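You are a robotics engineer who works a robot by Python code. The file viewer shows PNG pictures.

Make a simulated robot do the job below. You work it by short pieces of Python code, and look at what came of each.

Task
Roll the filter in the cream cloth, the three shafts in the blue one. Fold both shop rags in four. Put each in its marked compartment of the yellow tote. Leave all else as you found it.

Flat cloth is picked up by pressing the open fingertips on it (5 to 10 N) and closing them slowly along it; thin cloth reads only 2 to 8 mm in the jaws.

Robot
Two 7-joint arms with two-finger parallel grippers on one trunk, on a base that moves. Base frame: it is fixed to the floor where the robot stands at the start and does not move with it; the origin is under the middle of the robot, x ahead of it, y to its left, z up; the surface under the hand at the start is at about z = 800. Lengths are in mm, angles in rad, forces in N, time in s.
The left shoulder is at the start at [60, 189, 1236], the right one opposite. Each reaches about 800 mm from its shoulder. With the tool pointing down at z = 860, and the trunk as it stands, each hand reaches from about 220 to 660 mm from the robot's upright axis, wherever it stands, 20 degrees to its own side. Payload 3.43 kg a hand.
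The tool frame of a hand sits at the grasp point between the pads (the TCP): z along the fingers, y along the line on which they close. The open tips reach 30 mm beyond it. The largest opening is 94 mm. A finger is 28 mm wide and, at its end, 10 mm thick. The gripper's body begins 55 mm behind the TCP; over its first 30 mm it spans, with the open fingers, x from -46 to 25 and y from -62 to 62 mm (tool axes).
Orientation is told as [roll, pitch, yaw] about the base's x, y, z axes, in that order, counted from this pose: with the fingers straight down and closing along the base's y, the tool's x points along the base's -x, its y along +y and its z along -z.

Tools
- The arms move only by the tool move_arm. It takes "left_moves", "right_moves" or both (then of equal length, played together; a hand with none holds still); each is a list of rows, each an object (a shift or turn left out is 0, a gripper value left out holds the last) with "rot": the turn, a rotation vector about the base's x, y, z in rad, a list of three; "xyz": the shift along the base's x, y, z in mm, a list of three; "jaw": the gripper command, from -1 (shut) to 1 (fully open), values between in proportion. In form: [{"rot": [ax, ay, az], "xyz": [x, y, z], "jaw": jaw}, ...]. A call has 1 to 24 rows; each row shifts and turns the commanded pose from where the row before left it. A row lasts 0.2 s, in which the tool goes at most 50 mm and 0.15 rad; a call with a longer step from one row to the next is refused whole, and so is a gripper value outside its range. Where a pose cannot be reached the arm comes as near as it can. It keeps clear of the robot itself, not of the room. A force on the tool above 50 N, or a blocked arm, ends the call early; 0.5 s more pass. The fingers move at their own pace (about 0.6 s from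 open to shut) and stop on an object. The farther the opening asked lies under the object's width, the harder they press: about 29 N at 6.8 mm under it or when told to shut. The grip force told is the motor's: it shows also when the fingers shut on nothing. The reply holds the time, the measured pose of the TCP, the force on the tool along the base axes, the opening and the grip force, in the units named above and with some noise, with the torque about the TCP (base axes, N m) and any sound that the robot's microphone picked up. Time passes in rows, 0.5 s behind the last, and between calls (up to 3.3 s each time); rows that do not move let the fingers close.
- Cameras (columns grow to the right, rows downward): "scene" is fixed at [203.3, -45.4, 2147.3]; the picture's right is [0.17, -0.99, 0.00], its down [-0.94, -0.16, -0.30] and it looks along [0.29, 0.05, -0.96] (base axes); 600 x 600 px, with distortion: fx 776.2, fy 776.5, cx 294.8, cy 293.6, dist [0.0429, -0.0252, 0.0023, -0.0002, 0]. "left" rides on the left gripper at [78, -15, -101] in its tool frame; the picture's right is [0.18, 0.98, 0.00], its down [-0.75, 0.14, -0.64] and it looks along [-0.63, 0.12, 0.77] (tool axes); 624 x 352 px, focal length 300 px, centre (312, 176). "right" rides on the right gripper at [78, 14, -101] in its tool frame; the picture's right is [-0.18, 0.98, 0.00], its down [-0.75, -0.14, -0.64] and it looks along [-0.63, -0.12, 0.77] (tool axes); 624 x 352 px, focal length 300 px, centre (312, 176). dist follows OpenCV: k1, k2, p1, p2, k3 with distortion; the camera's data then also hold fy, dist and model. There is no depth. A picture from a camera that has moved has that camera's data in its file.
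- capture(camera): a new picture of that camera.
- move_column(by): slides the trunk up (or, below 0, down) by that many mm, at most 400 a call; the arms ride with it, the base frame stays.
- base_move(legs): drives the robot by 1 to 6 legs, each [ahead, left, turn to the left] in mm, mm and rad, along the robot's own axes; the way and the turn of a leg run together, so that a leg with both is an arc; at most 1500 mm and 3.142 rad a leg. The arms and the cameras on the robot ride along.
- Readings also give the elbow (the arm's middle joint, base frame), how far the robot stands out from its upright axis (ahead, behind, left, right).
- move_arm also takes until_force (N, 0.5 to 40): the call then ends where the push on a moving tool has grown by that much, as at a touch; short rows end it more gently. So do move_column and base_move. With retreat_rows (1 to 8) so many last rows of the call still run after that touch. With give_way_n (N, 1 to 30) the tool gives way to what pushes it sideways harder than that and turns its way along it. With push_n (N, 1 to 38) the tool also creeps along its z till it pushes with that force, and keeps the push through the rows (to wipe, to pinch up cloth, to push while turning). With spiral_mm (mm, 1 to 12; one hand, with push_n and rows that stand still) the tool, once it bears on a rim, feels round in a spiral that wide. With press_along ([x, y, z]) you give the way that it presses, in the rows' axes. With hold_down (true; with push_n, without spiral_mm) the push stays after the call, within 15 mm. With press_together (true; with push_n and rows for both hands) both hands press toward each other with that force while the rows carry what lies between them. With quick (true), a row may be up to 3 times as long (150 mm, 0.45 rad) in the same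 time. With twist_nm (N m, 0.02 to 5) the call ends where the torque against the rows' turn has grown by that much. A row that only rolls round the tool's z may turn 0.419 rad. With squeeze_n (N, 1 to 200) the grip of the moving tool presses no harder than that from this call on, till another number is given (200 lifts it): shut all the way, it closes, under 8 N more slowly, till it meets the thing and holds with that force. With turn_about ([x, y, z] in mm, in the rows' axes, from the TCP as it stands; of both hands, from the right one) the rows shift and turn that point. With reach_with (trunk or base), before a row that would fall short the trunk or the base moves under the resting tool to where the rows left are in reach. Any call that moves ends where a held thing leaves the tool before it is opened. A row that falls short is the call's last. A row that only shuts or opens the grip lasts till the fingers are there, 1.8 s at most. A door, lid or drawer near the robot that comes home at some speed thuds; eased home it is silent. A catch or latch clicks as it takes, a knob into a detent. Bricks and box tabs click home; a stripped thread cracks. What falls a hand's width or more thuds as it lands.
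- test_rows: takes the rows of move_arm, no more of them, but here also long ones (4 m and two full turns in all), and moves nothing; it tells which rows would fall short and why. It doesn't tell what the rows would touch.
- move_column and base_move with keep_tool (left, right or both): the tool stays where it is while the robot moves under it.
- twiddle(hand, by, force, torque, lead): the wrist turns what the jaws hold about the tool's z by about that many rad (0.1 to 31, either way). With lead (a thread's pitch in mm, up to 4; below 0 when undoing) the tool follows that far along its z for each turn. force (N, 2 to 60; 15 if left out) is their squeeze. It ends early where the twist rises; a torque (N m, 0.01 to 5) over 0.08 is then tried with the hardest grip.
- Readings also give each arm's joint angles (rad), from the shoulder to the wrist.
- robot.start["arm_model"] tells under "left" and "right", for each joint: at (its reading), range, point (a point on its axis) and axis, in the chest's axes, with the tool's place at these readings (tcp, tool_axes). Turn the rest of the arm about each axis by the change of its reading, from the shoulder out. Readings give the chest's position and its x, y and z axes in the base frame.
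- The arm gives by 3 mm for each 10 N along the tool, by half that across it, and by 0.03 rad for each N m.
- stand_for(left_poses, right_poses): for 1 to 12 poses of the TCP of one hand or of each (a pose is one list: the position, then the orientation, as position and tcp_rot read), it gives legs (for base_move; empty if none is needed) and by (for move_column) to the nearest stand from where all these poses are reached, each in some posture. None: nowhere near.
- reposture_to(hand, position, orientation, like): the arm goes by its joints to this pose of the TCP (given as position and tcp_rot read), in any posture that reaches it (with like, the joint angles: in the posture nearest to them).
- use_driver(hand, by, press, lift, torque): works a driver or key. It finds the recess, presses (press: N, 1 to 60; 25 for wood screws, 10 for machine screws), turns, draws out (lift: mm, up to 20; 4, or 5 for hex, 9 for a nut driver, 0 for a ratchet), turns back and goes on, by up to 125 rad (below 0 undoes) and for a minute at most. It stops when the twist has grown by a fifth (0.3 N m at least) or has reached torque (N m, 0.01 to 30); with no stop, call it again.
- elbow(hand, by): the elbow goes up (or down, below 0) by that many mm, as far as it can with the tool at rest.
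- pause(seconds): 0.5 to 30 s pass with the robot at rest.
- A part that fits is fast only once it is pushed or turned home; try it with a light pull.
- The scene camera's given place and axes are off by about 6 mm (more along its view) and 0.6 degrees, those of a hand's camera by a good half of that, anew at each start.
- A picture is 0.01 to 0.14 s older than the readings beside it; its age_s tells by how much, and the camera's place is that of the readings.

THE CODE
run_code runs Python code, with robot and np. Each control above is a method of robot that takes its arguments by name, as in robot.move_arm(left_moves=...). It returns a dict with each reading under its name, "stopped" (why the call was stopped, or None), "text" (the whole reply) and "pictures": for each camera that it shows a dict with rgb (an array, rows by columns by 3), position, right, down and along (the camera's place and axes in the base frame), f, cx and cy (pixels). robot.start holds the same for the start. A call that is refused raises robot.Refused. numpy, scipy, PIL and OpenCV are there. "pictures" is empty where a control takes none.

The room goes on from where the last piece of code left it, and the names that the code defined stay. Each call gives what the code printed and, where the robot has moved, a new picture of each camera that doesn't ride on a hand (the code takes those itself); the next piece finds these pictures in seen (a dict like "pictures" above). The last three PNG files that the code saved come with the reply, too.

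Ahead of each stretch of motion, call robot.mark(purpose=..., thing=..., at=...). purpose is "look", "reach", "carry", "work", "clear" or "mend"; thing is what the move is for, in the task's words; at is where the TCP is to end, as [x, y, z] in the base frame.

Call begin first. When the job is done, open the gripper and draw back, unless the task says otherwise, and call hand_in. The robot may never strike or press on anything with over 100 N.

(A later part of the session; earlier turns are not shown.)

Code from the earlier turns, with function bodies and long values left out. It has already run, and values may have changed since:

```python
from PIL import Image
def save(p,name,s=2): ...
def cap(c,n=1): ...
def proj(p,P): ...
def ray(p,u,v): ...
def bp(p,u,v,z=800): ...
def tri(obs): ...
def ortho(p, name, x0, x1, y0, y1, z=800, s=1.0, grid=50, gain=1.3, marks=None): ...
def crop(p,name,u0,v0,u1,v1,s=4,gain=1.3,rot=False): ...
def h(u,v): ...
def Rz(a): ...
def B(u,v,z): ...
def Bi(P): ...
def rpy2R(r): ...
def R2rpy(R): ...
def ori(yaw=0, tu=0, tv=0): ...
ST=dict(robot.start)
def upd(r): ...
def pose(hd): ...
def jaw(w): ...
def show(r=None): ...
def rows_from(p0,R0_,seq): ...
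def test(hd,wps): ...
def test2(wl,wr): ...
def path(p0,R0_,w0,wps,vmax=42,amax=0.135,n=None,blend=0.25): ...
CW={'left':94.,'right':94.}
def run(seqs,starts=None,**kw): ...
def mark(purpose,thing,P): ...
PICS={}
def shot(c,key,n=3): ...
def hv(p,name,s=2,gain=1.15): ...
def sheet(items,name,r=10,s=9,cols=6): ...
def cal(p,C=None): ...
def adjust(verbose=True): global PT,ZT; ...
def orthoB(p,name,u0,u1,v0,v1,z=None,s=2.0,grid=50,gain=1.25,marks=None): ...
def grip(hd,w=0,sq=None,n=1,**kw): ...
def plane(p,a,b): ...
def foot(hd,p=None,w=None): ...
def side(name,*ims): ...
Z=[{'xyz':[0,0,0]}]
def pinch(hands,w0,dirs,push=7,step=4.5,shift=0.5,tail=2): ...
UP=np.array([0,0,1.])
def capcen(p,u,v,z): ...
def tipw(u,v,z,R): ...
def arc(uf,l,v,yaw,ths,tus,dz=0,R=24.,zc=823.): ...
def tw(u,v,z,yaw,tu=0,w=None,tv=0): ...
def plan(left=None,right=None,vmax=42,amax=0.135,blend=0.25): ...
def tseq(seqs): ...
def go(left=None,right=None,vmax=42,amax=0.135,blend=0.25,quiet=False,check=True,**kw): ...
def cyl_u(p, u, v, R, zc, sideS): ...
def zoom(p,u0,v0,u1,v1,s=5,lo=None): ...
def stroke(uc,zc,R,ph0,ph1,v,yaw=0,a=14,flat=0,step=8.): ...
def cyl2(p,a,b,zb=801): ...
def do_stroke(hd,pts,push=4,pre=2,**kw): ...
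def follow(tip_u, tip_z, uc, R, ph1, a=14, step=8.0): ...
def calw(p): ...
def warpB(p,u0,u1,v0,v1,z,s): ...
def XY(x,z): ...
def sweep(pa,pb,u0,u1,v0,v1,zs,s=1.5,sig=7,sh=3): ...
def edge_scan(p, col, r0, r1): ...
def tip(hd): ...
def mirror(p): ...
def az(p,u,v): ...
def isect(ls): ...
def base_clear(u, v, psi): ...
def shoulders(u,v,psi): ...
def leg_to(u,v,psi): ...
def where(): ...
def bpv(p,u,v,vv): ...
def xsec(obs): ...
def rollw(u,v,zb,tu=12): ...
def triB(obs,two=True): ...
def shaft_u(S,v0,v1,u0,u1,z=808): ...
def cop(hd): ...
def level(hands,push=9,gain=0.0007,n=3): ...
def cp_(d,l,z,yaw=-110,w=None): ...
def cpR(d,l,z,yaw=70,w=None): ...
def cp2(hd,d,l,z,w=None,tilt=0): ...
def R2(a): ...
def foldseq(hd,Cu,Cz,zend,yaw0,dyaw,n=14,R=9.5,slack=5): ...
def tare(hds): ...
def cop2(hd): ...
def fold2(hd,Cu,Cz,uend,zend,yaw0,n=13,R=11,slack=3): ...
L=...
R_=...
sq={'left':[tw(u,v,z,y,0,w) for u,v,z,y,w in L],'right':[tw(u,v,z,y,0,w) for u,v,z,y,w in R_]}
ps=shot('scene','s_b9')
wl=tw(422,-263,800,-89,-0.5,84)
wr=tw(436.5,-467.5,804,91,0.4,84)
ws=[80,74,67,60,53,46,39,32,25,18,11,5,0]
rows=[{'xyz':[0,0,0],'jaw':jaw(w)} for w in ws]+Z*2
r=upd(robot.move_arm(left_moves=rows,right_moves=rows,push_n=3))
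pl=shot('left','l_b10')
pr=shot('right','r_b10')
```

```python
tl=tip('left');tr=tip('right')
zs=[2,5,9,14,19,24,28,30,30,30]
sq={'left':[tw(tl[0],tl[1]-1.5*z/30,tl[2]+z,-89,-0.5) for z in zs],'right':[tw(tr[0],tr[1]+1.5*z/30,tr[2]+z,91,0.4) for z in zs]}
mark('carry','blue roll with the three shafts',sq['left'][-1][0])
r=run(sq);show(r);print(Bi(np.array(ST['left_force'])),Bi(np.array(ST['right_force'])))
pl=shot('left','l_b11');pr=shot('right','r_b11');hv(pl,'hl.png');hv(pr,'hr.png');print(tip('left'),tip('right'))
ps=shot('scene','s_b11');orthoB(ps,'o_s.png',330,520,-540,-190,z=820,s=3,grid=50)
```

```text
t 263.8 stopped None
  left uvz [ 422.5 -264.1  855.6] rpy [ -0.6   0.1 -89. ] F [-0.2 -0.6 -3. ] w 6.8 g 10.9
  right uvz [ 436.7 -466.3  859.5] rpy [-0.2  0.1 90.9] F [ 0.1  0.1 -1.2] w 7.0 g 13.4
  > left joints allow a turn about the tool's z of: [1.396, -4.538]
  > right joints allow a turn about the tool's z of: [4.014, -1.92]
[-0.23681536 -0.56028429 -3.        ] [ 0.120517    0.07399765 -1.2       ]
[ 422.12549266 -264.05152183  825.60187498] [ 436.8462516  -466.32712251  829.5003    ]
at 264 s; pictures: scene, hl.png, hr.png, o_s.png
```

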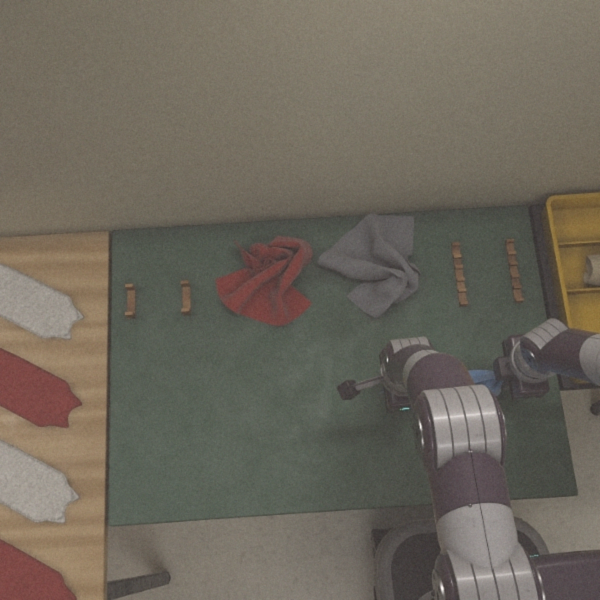

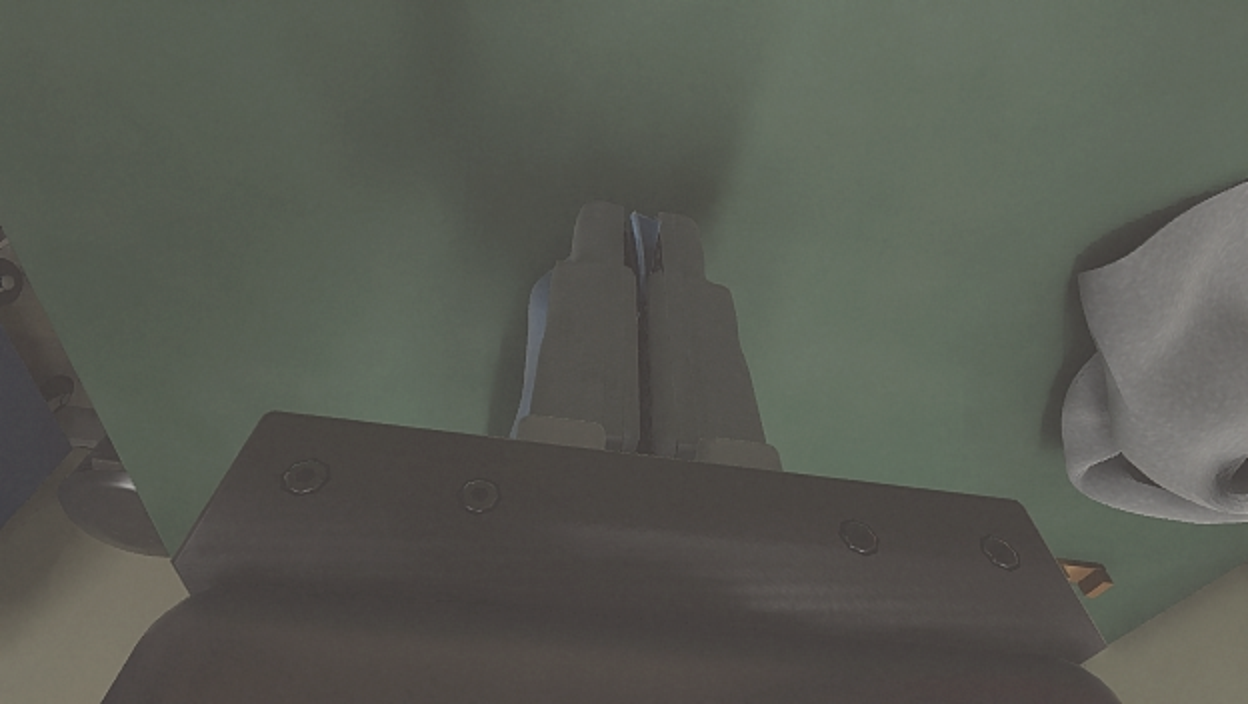

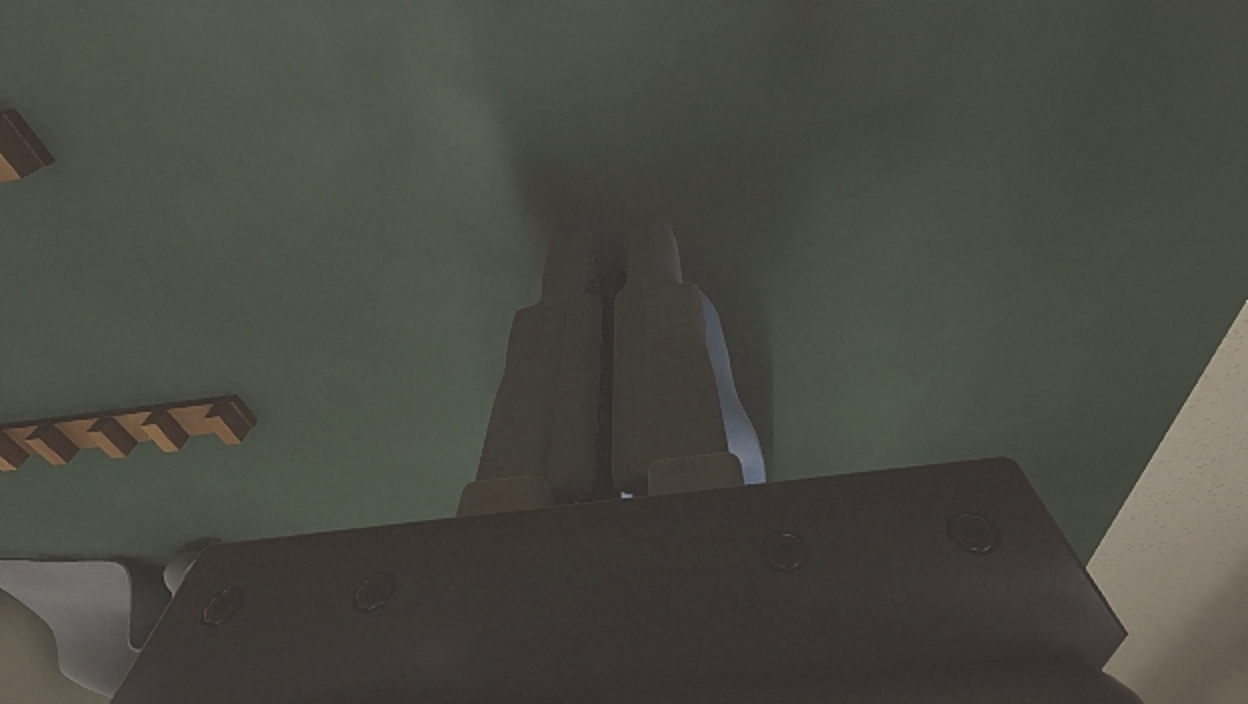

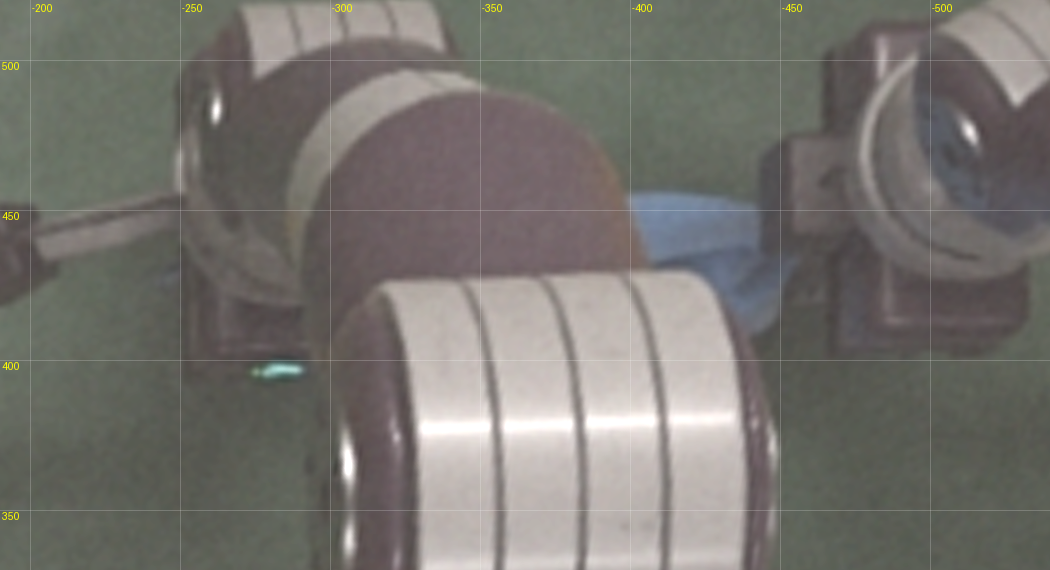

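```python
def crop(ps,box,name,s=6,gain=2.0):
    ims=[Image.fromarray(np.clip(p['rgb'][box[1]:box[3],box[0]:box[2]].astype(float)*gain,0,255).astype(np.uint8)).resize(((box[2]-box[0])*s,(box[3]-box[1])*s),Image.BICUBIC) for p in ps]
    W=Image.new('RGB',(sum(i.width for i in ims),ims[0].height));x=0
    for i in ims: W.paste(i,(x,0));x+=i.width
    W.save(name)
pr2=shot('right','r_b11b',8);pl2=shot('left','l_b11b',8)
crop([PICS['r_b10'],pr2],(260,95,400,255),'cr.png',5,2.4)
crop([PICS['l_b10'],pl2],(240,85,380,235),'cl.png',5,1.8)
r=upd(robot.pause(seconds=1));show(r);print(r['text'][:900])
```

```text
t 264.9 stopped None
  left uvz [ 422.5 -264.1  855.4] rpy [ -0.6   0.1 -89. ] F [-0.1 -0.5 -2.9] w 6.8 g 10.9
  right uvz [ 436.8 -466.2  859.5] rpy [-0.2  0.1 90.9] F [ 0.1 -0.  -1.2] w 7.0 g 13.6
time_s: 264.9
left_position: [472.3, -158.6, 855.4]
left_tcp_rot: [-0.011, 0.002, -1.318]
left_force: [0.0, -0.5, -2.9]
left_mean force: [-0.02, -0.48, -3.03]
left_moment: [0.02, -0.03, 0.01]
left_width: 6.8
left_finger_force: 10.9
left_joint angles: [0.021, 0.466, 0.911, 1.396, -0.005, 0.375, -1.585]
left_elbow: [347.0, -195.0, 1302.0]
right_position: [533.3, -351.8, 859.5]
right_tcp_rot: [-0.004, 0.002, 1.822]
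right_force: [0.1, 0.0, -1.2]
right_mean force: [0.18, 0.0, -1.2]
right_moment: [-0.01, 0.04, 0.0]
right_width: 7.0
right_finger_force: 13.6
right_joint angles: [-0.459, 0.723, 0.553, 1.421, -0.01, 0.44, -1.101]
right_elbow: [419.0, -449.1, 1295.0]
trunk travel left (down, up): [-736.0, 254.0]
robot x, y, heading: [113.5, -454.5, 0.255]
stands out: [480.0, 240.0, 300.0, 280.0]
chest position: [113.3, -453.9, 1163.1]
chest axes: [[0.9684, 0.2493, -0.0022], [-0.2493, 0.9684, -0.000
at 265 s; pictures: scene, cr.png, cl.png
```

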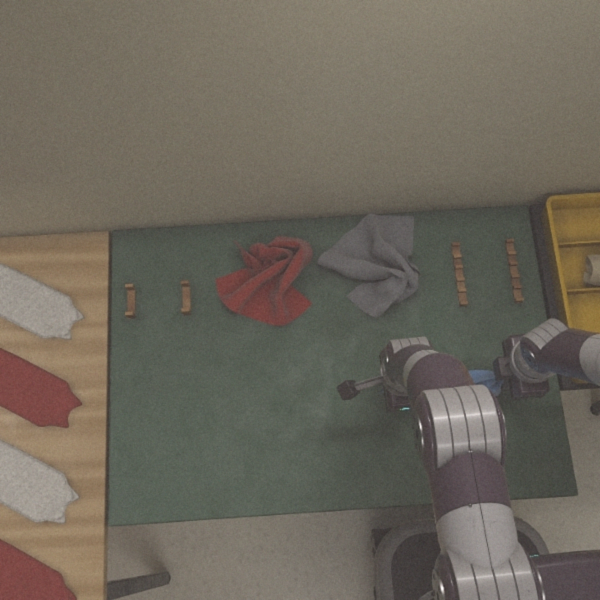

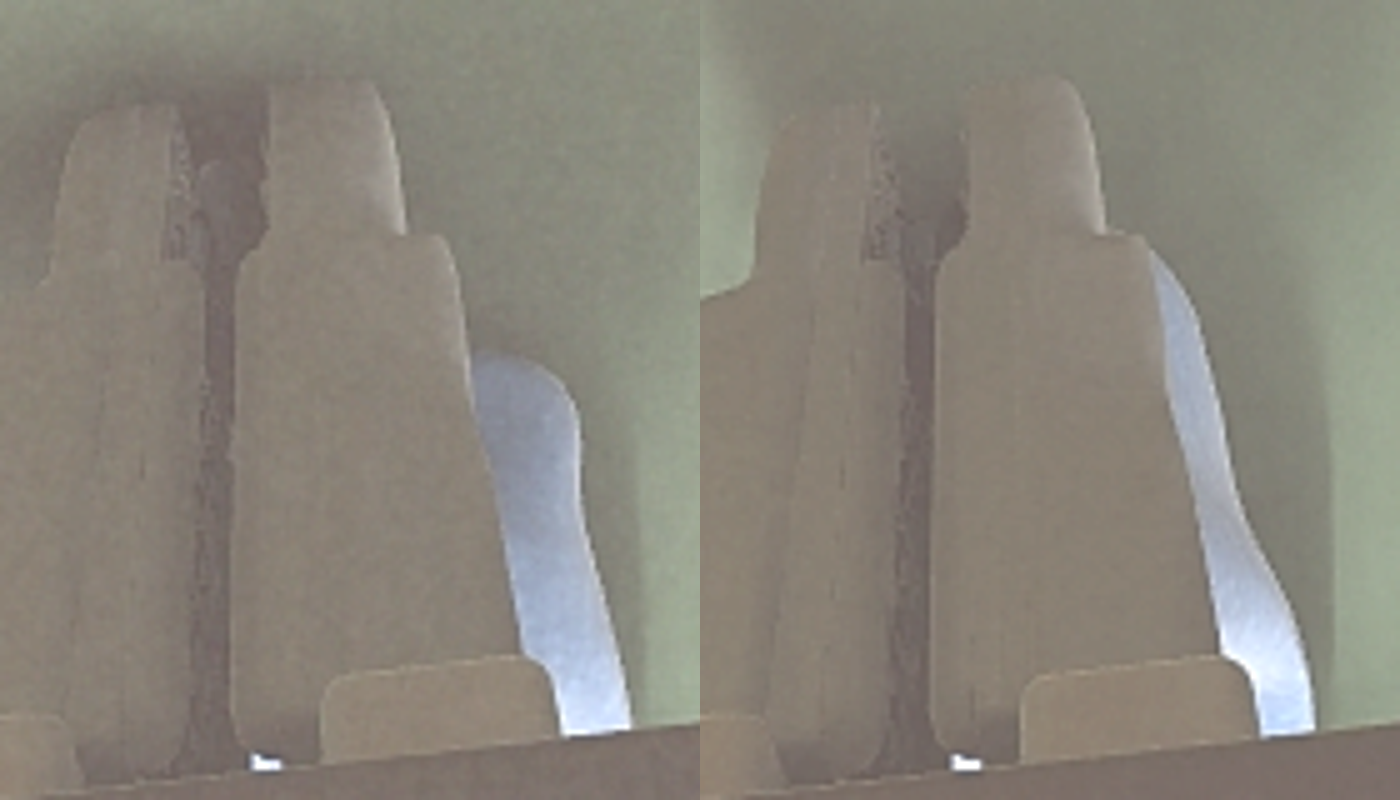

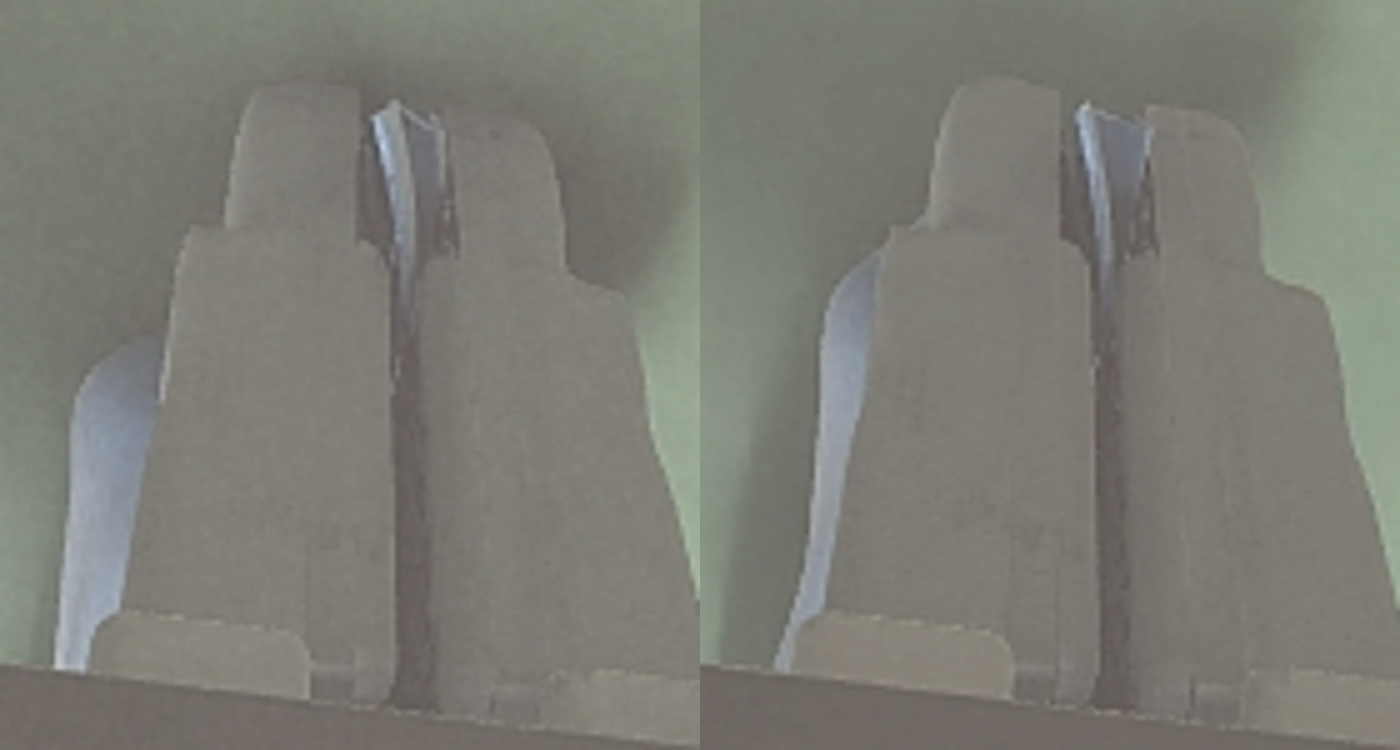

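```python
grip(['left','right'],0,sq=200)
print(ST['left_finger_force'],ST['right_finger_force'])
```

```text
t 265.1 stopped None
  left uvz [ 422.5 -264.1  855.4] rpy [ -0.6   0.1 -89. ] F [-0.  -0.6 -3. ] w 6.8 g 11.2
  right uvz [ 436.8 -466.2  859.5] rpy [-0.2  0.1 90.9] F [ 0.2 -0.  -1.2] w 7.0 g 13.8
  > left joints allow a turn about the tool's z of: [1.396, -4.538]
  > right joints allow a turn about the tool's z of: [4.014, -1.92]
11.2 13.8
at 265 s; pictures: scene
```

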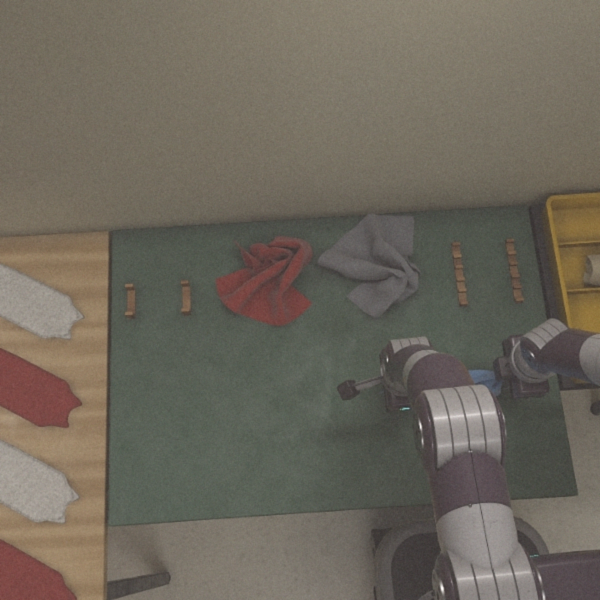

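```python
rows=[{'xyz':[0,0,z]} for z in (2,3,3,3,3,2)]+Z*3
r=upd(robot.move_arm(left_moves=rows,right_moves=rows));show(r);print(ST['left_mean force'],ST['right_mean force'])
pr3=shot('right','r_b12',8);pl3=shot('left','l_b12',8)
crop([pr2,pr3],(260,95,400,255),'cr.png',5,2.4)
crop([pl2,pl3],(240,85,380,235),'cl.png',5,1.8)
ps=shot('scene','s_b12');orthoB(ps,'o_s.png',330,520,-540,-190,z=820,s=3,grid=50)
```

```text
t 267.1 stopped None
  left uvz [ 422.2 -264.4  871.3] rpy [ -0.6   0.1 -89. ] F [-0.5 -0.1 -2.3] w 6.8 g 11.0
  right uvz [ 436.  -466.3  875.5] rpy [-0.3  0.1 90.8] F [ 1.  -0.  -1.5] w 7.0 g 13.6
  > left joints allow a turn about the tool's z of: [1.396, -4.538]
  > right joints allow a turn about the tool's z of: [4.014, -1.745]
[-0.47, -0.13, -2.37] [0.63, 0.13, -1.14]
at 267 s; pictures: scene, cr.png, cl.png, o_s.png
```

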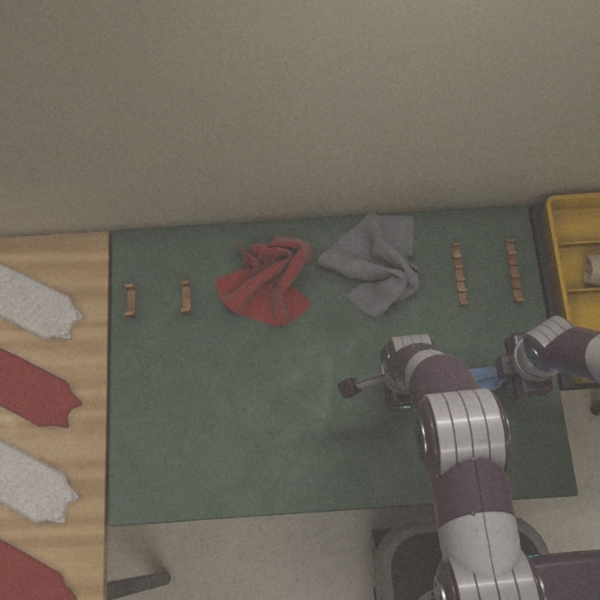

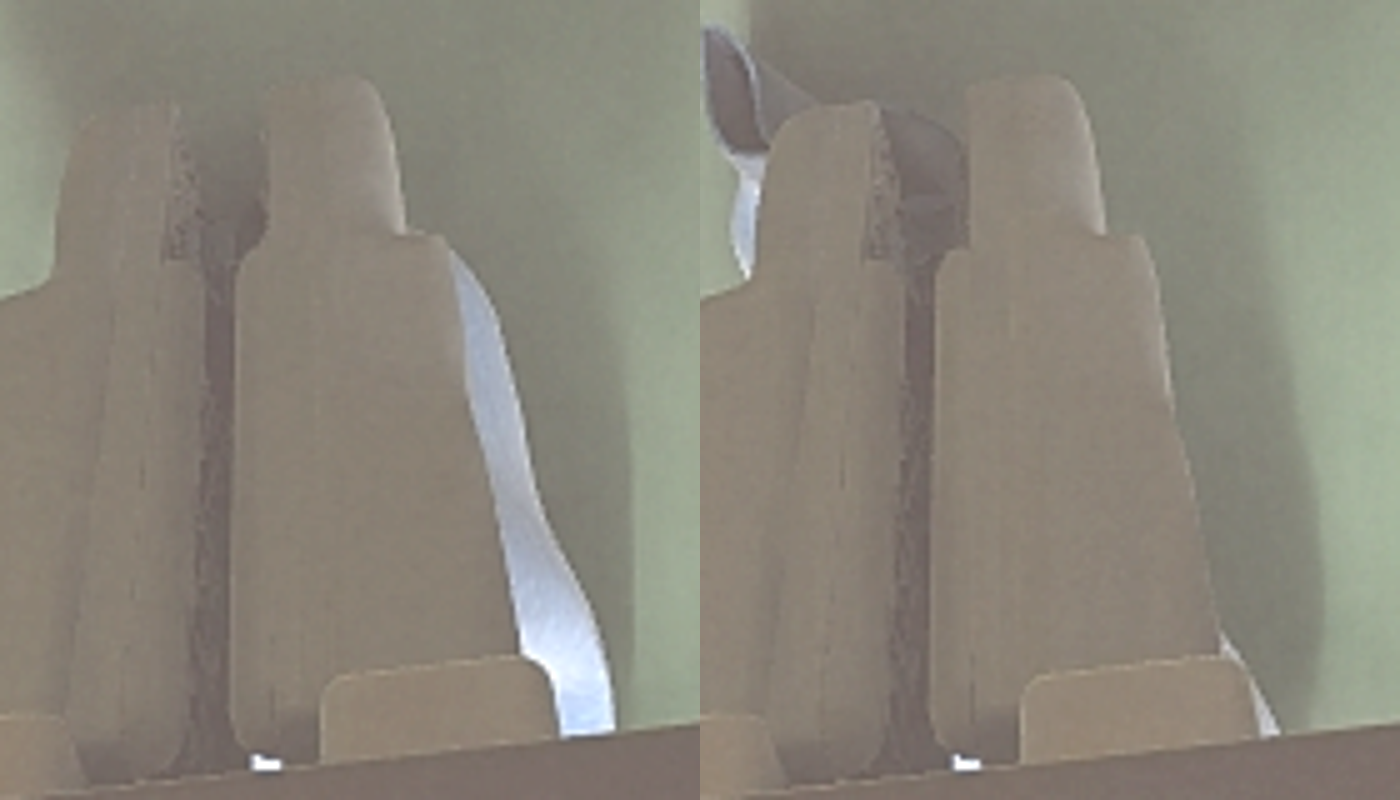

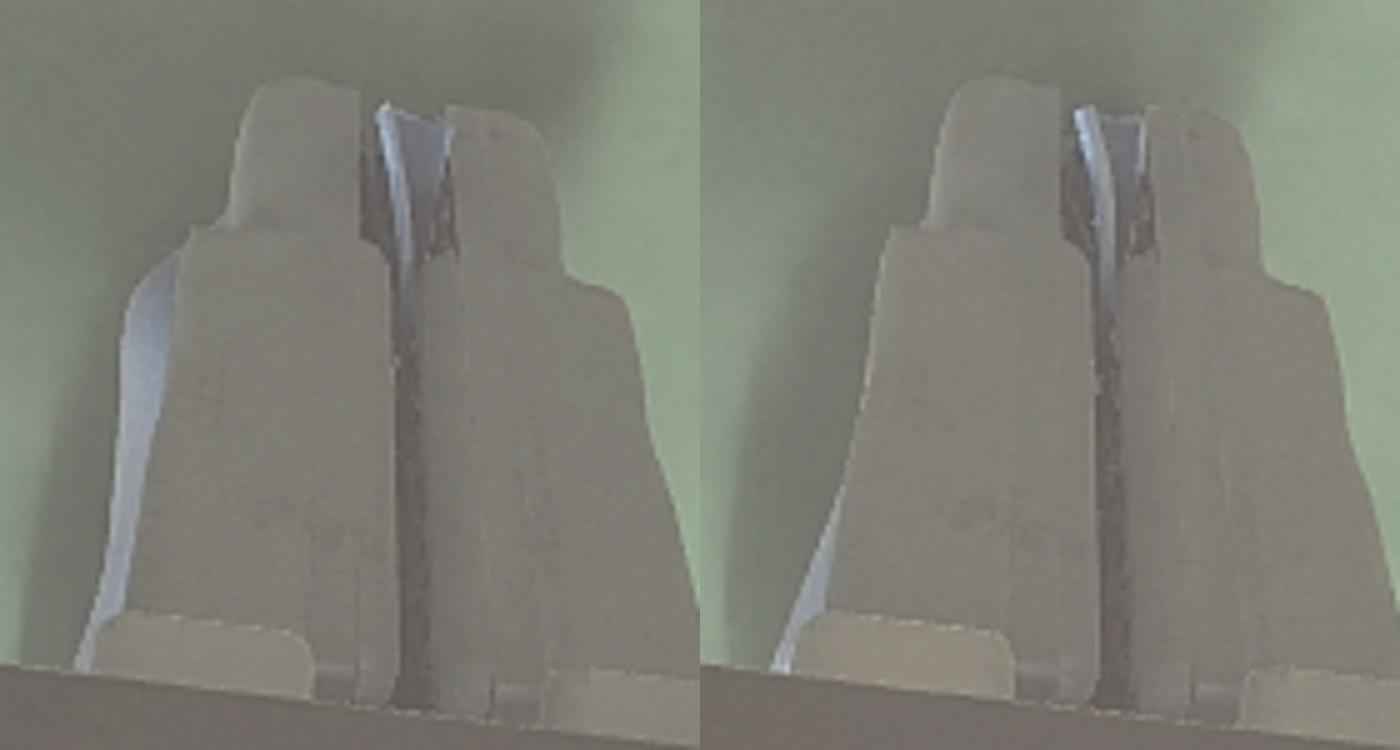

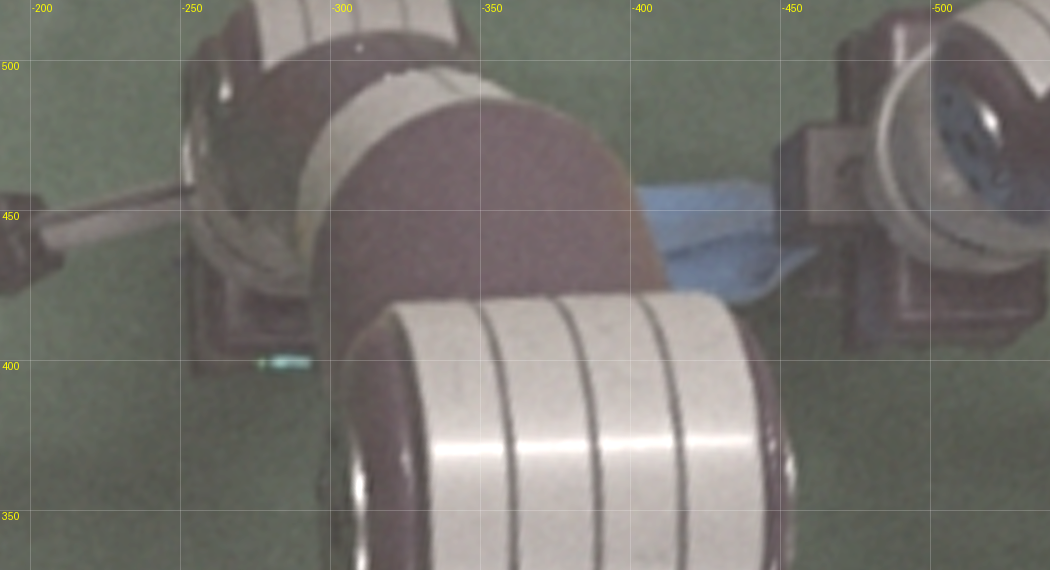

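```python
hv(pl3,'hl.png',gain=1.6);hv(pr3,'hr.png',gain=2.0)
def sil(p,px,z): return Bi(bp(cal(p),px[0],px[1],z)).round(1)
for nm,p,px in(('L0',PICS['l_b10'],(240+55/5,85+670/5)),('L1',pl2,(240+75/5,85+670/5)),('L2',pl3,(240+75/5,85+670/5)),('R0',PICS['r_b10'],(260+632/5,95+728/5)),('R1',pr2,(260+613/5,95+730/5)),('R2',pr3,(260+580/5,95+735/5))):
    print(nm,[sil(p,px,z).tolist() for z in(808,825,840,855)])
for z in(805,820,835): print(sil(pr3,(260+30/5,95+90/5),z))
Image.fromarray(np.clip(ps['rgb'][330:430,330:560]*1.4,0,255).astype(np.uint8)).resize((1380,600),Image.BICUBIC).save('sc.png')
```

```text
L0 [[396.1, -324.7, 808.0], [397.5, -304.9, 825.0], [398.7, -287.3, 840.0], [399.9, -269.8, 855.0]]
L1 [[397.1, -358.9, 808.0], [398.1, -339.1, 825.0], [399.0, -321.7, 840.0], [399.9, -304.3, 855.0]]
L2 [[396.1, -377.3, 808.0], [397.1, -357.6, 825.0], [398.0, -340.1, 840.0], [398.9, -322.7, 855.0]]
R0 [[401.4, -391.0, 808.0], [404.3, -412.8, 825.0], [406.9, -432.0, 840.0], [409.6, -451.2, 855.0]]
R1 [[399.9, -353.0, 808.0], [402.5, -374.7, 825.0], [404.9, -393.9, 840.0], [407.2, -413.1, 855.0]]
R2 [[402.2, -332.5, 808.0], [404.3, -354.2, 825.0], [406.1, -373.4, 840.0], [407.9, -392.6, 855.0]]
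[ 464.8 -463.3  805. ]
[ 461.  -470.4  820. ]
[ 457.2 -477.5  835. ]
at 267 s; pictures: hl.png, hr.png, sc.png
```

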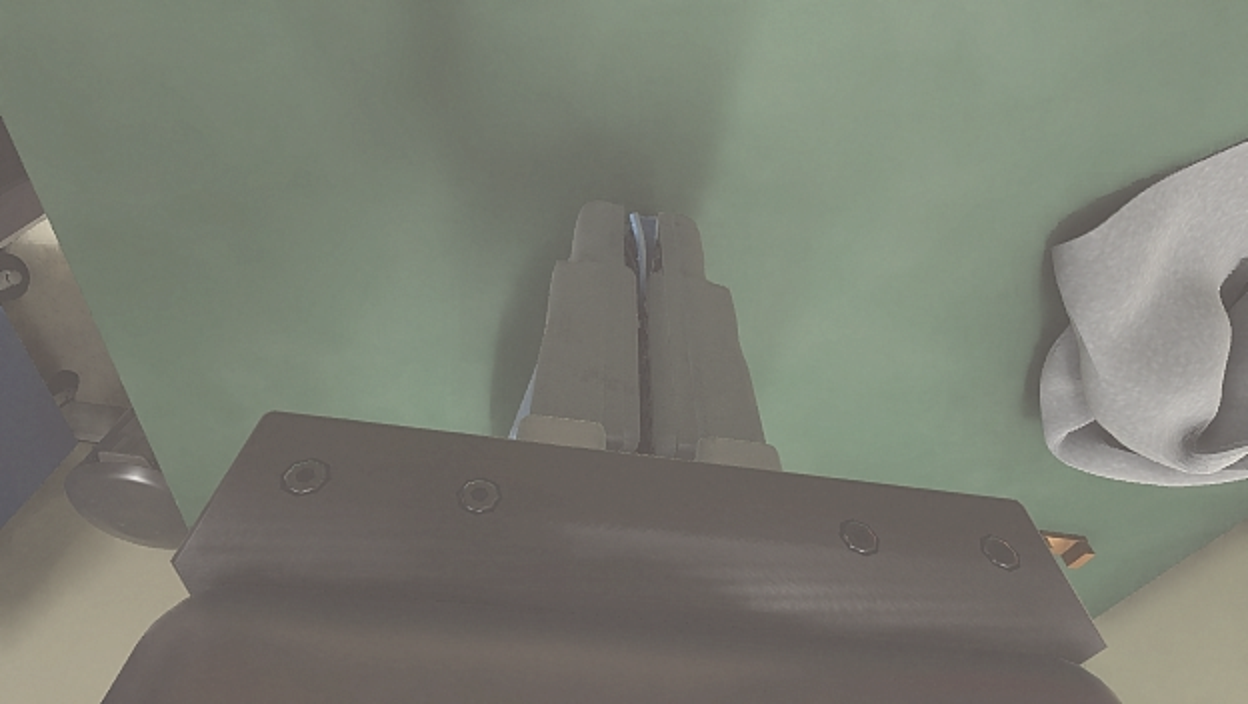

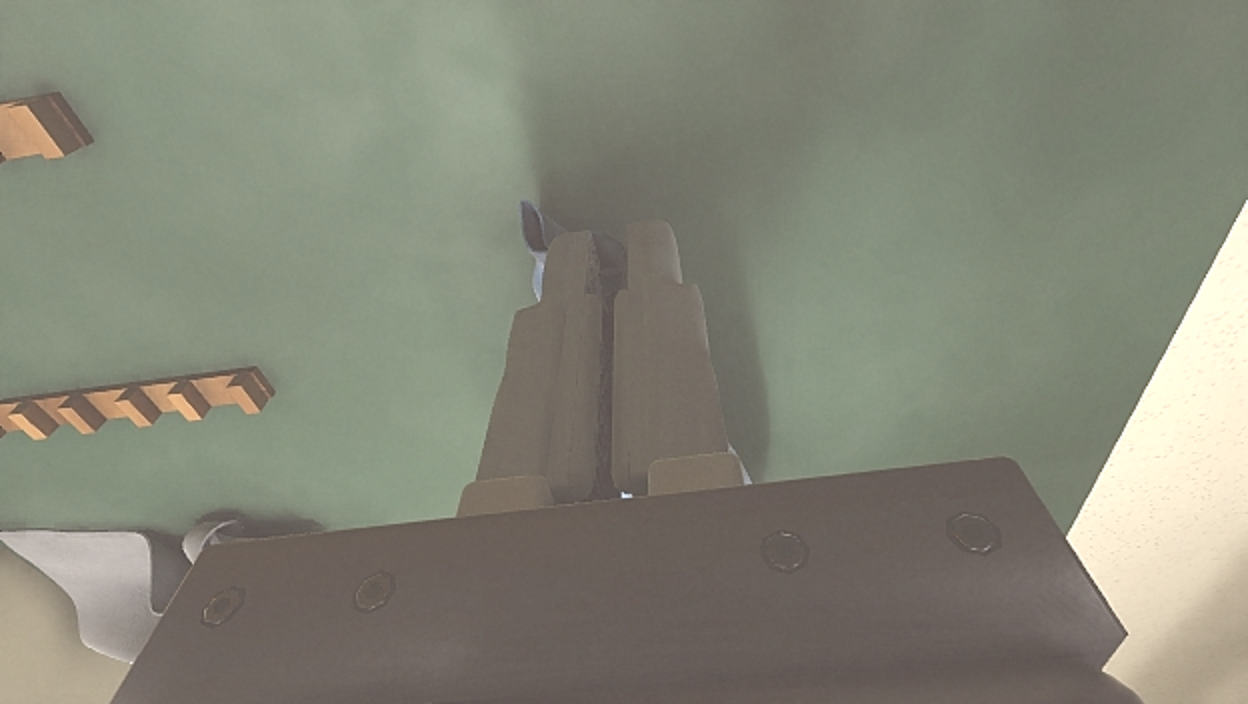

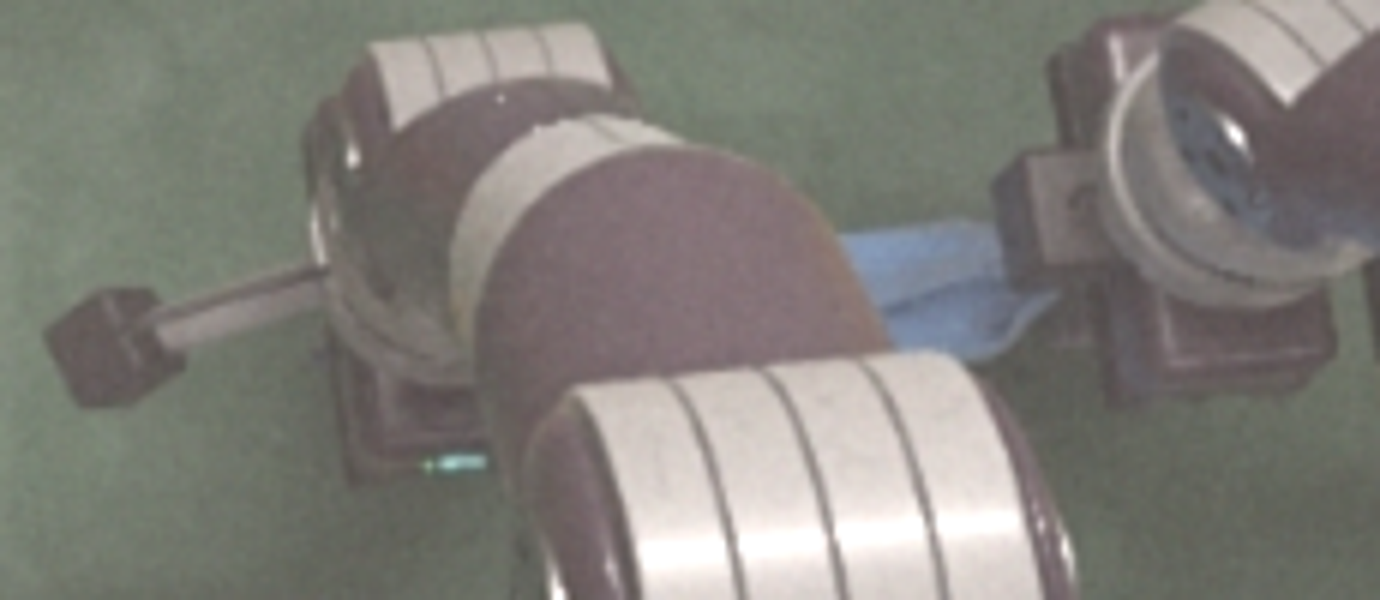

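```python
mark('mend','set the blue roll back on the mat',pose('left')[0]-UP*36)
rows=[{'xyz':[0,0,-z]} for z in (4,5,5,5,5,5,4,3)]
r=upd(robot.move_arm(left_moves=rows,right_moves=rows,until_force=6.5));show(r)
pr=shot('right','r_b13');pl=shot('left','l_b13');hv(pl,'hl.png',gain=1.4);hv(pr,'hr.png',gain=1.7);print(tip('left'),tip('right'))
```

```text
t 269.2 stopped None
  left uvz [ 422.4 -264.1  836.2] rpy [ -0.6   0.  -88.9] F [-0.1 -0.1  0.4] w 6.8 g 10.4
  right uvz [ 435.9 -466.4  840.1] rpy [-0.3  0.1 90.9] F [ 0.7 -0.1  0.9] w 7.0 g 13.9
  > left joints allow a turn about the tool's z of: [1.396, -4.538]
  > right joints allow a turn about the tool's z of: [4.014, -1.92]
[ 422.02933075 -264.08890858  806.20181498] [ 436.05840508 -466.43182915  810.1006    ]
at 270 s; pictures: scene, hl.png, hr.png
```

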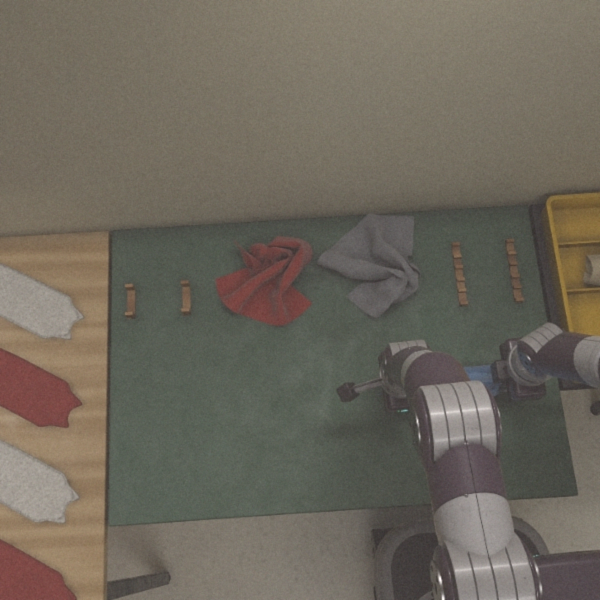

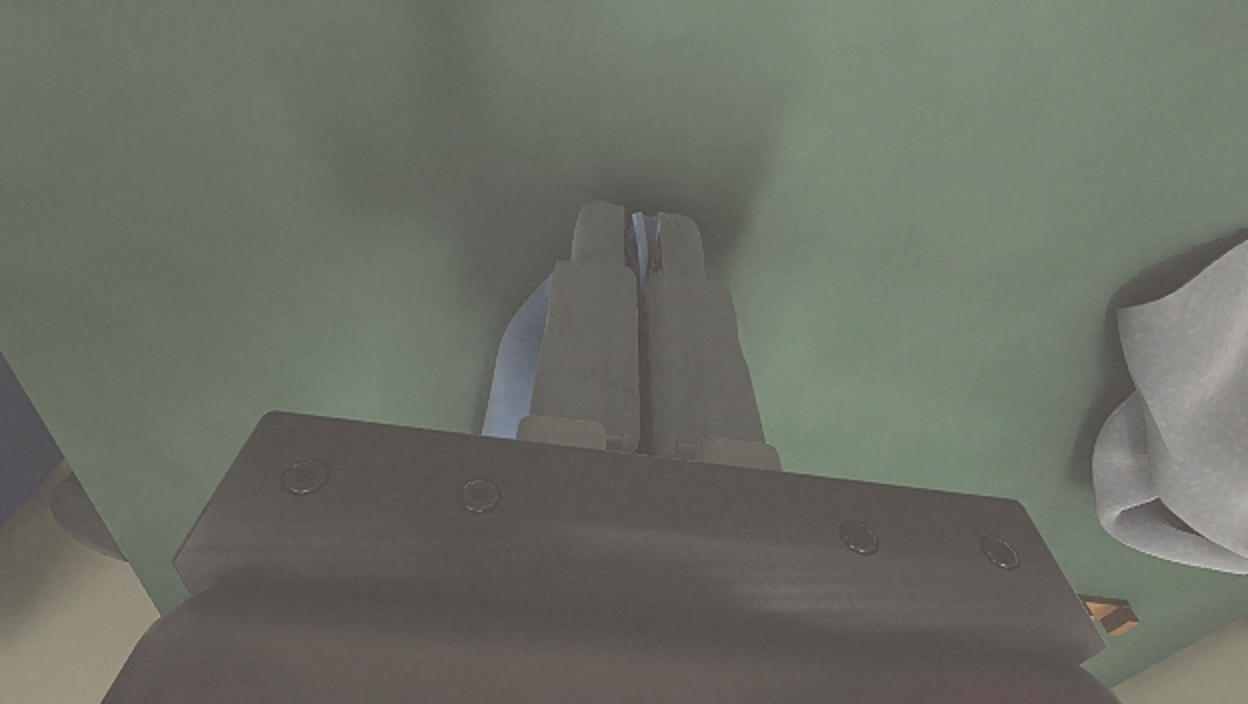

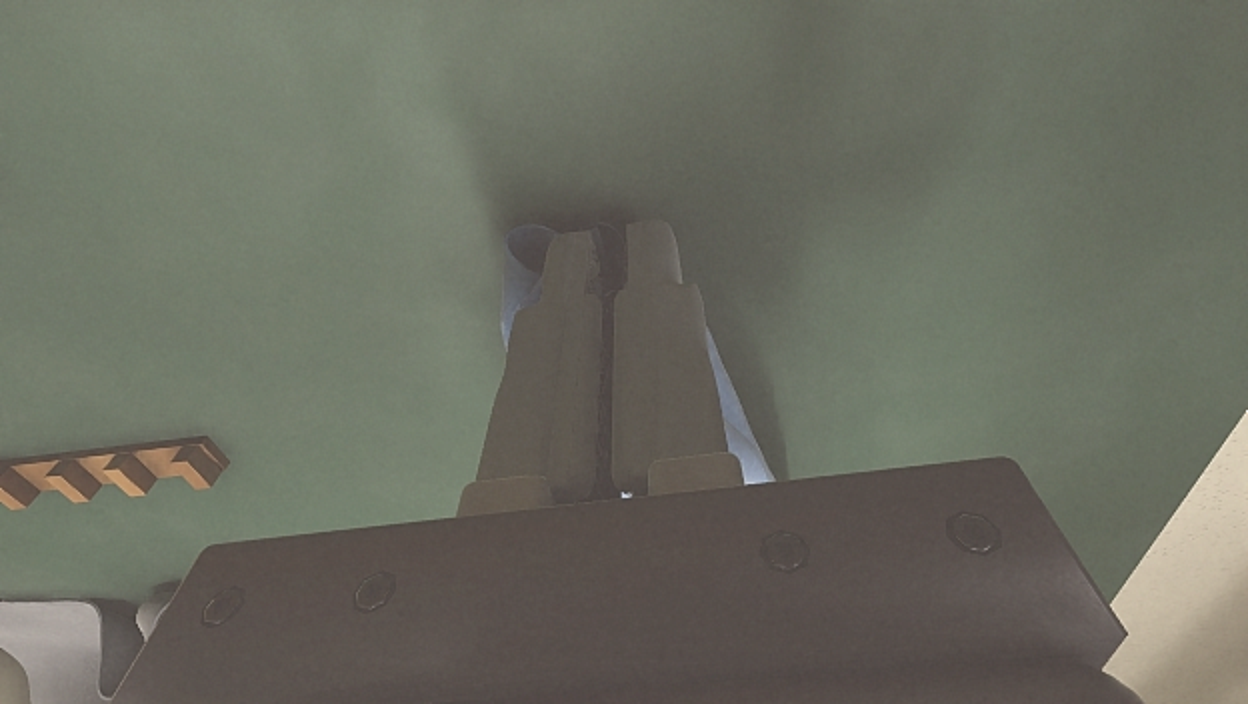

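```python
L=[(422,-263,807,14),(422,-262,810,24),(422,-259,818,34),(422,-256,832,50),(422,-254,848,70),(422,-252,858,88)]
R_=[(435,-467,811,14),(433,-468,815,22),(432,-471,823,30),(433,-474,837,48),(435,-476,852,70),(436,-478,862,88)]
sq={'left':[tw(u,v,z,-89,0,w) for u,v,z,w in L],'right':[tw(u,v,z,91,0,w) for u,v,z,w in R_]}
mark('clear','ends of the blue roll',sq['left'][-1][0])
r=run(sq);show(r)
pl=shot('left','l_b14');pr=shot('right','r_b14');hv(pl,'hl.png',gain=1.3);hv(pr,'hr.png',gain=1.6);print(tip('left'),tip('right'))
```

```text
t 271.7 stopped None
  left uvz [ 421.5 -252.1  887.1] rpy [  0.2  -0.3 -89.3] F [-0.6  0.1 -0.5] w 87.6 g 0.0
  right uvz [ 436.3 -478.4  891.3] rpy [-0.2 -0.3 90.9] F [ 0.5 -0.1  0.5] w 88.1 g 0.0
  > left joints allow a turn about the tool's z of: [1.222, -4.538]
  > right joints allow a turn about the tool's z of: [4.014, -1.745]
[ 421.65480312 -252.20877151  857.100615  ] [ 436.4090707  -478.24900733  861.300615  ]
at 272 s; pictures: scene, hl.png, hr.png
```

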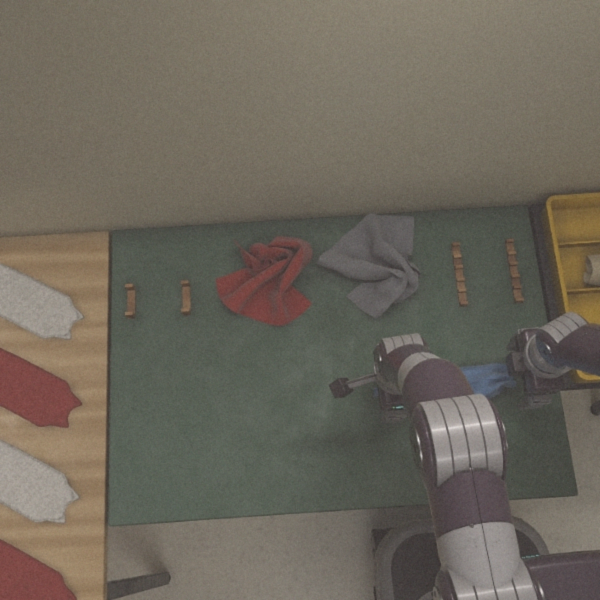

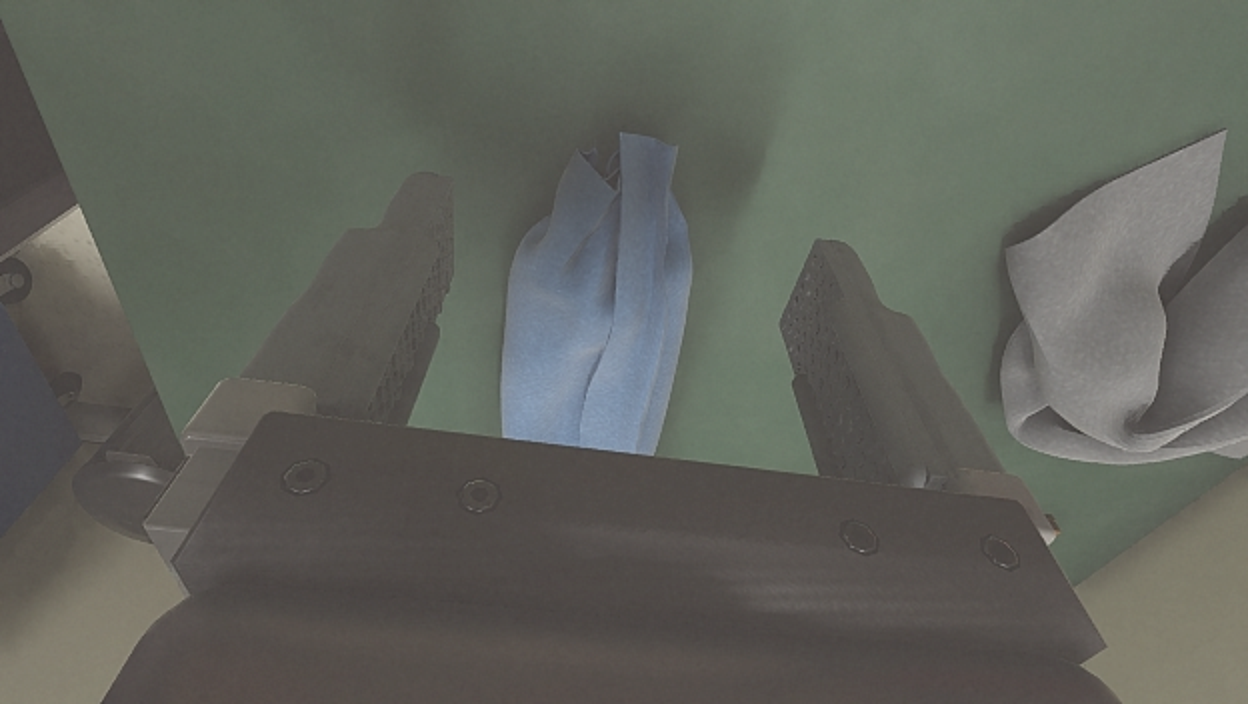

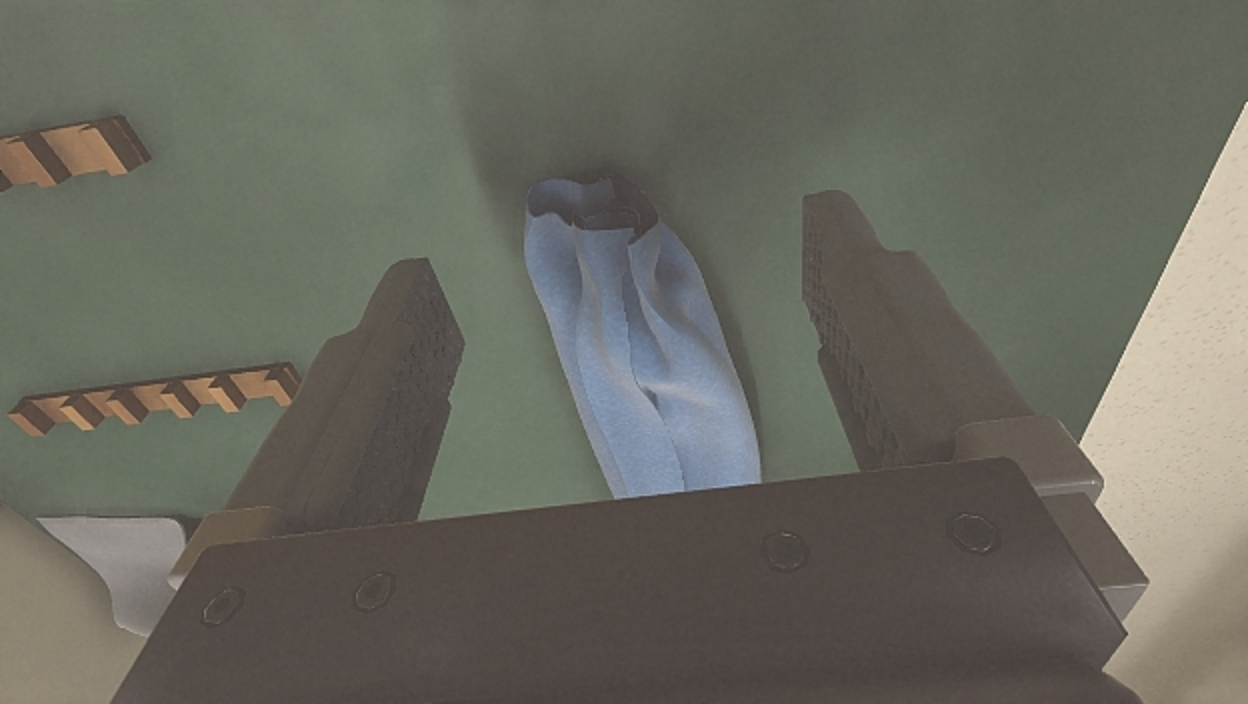

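```python
orthoB(pl,'o_l.png',370,480,-400,-220,z=810,s=5,grid=10,gain=1.4)
orthoB(pr,'o_r.png',380,490,-510,-330,z=814,s=5,grid=10,gain=1.7)
ps=shot('scene','s_b14',6);orthoB(ps,'o_s.png',360,500,-520,-380,z=812,s=6,grid=20)
```

```text
at 272 s; pictures: o_l.png, o_r.png, o_s.png
```

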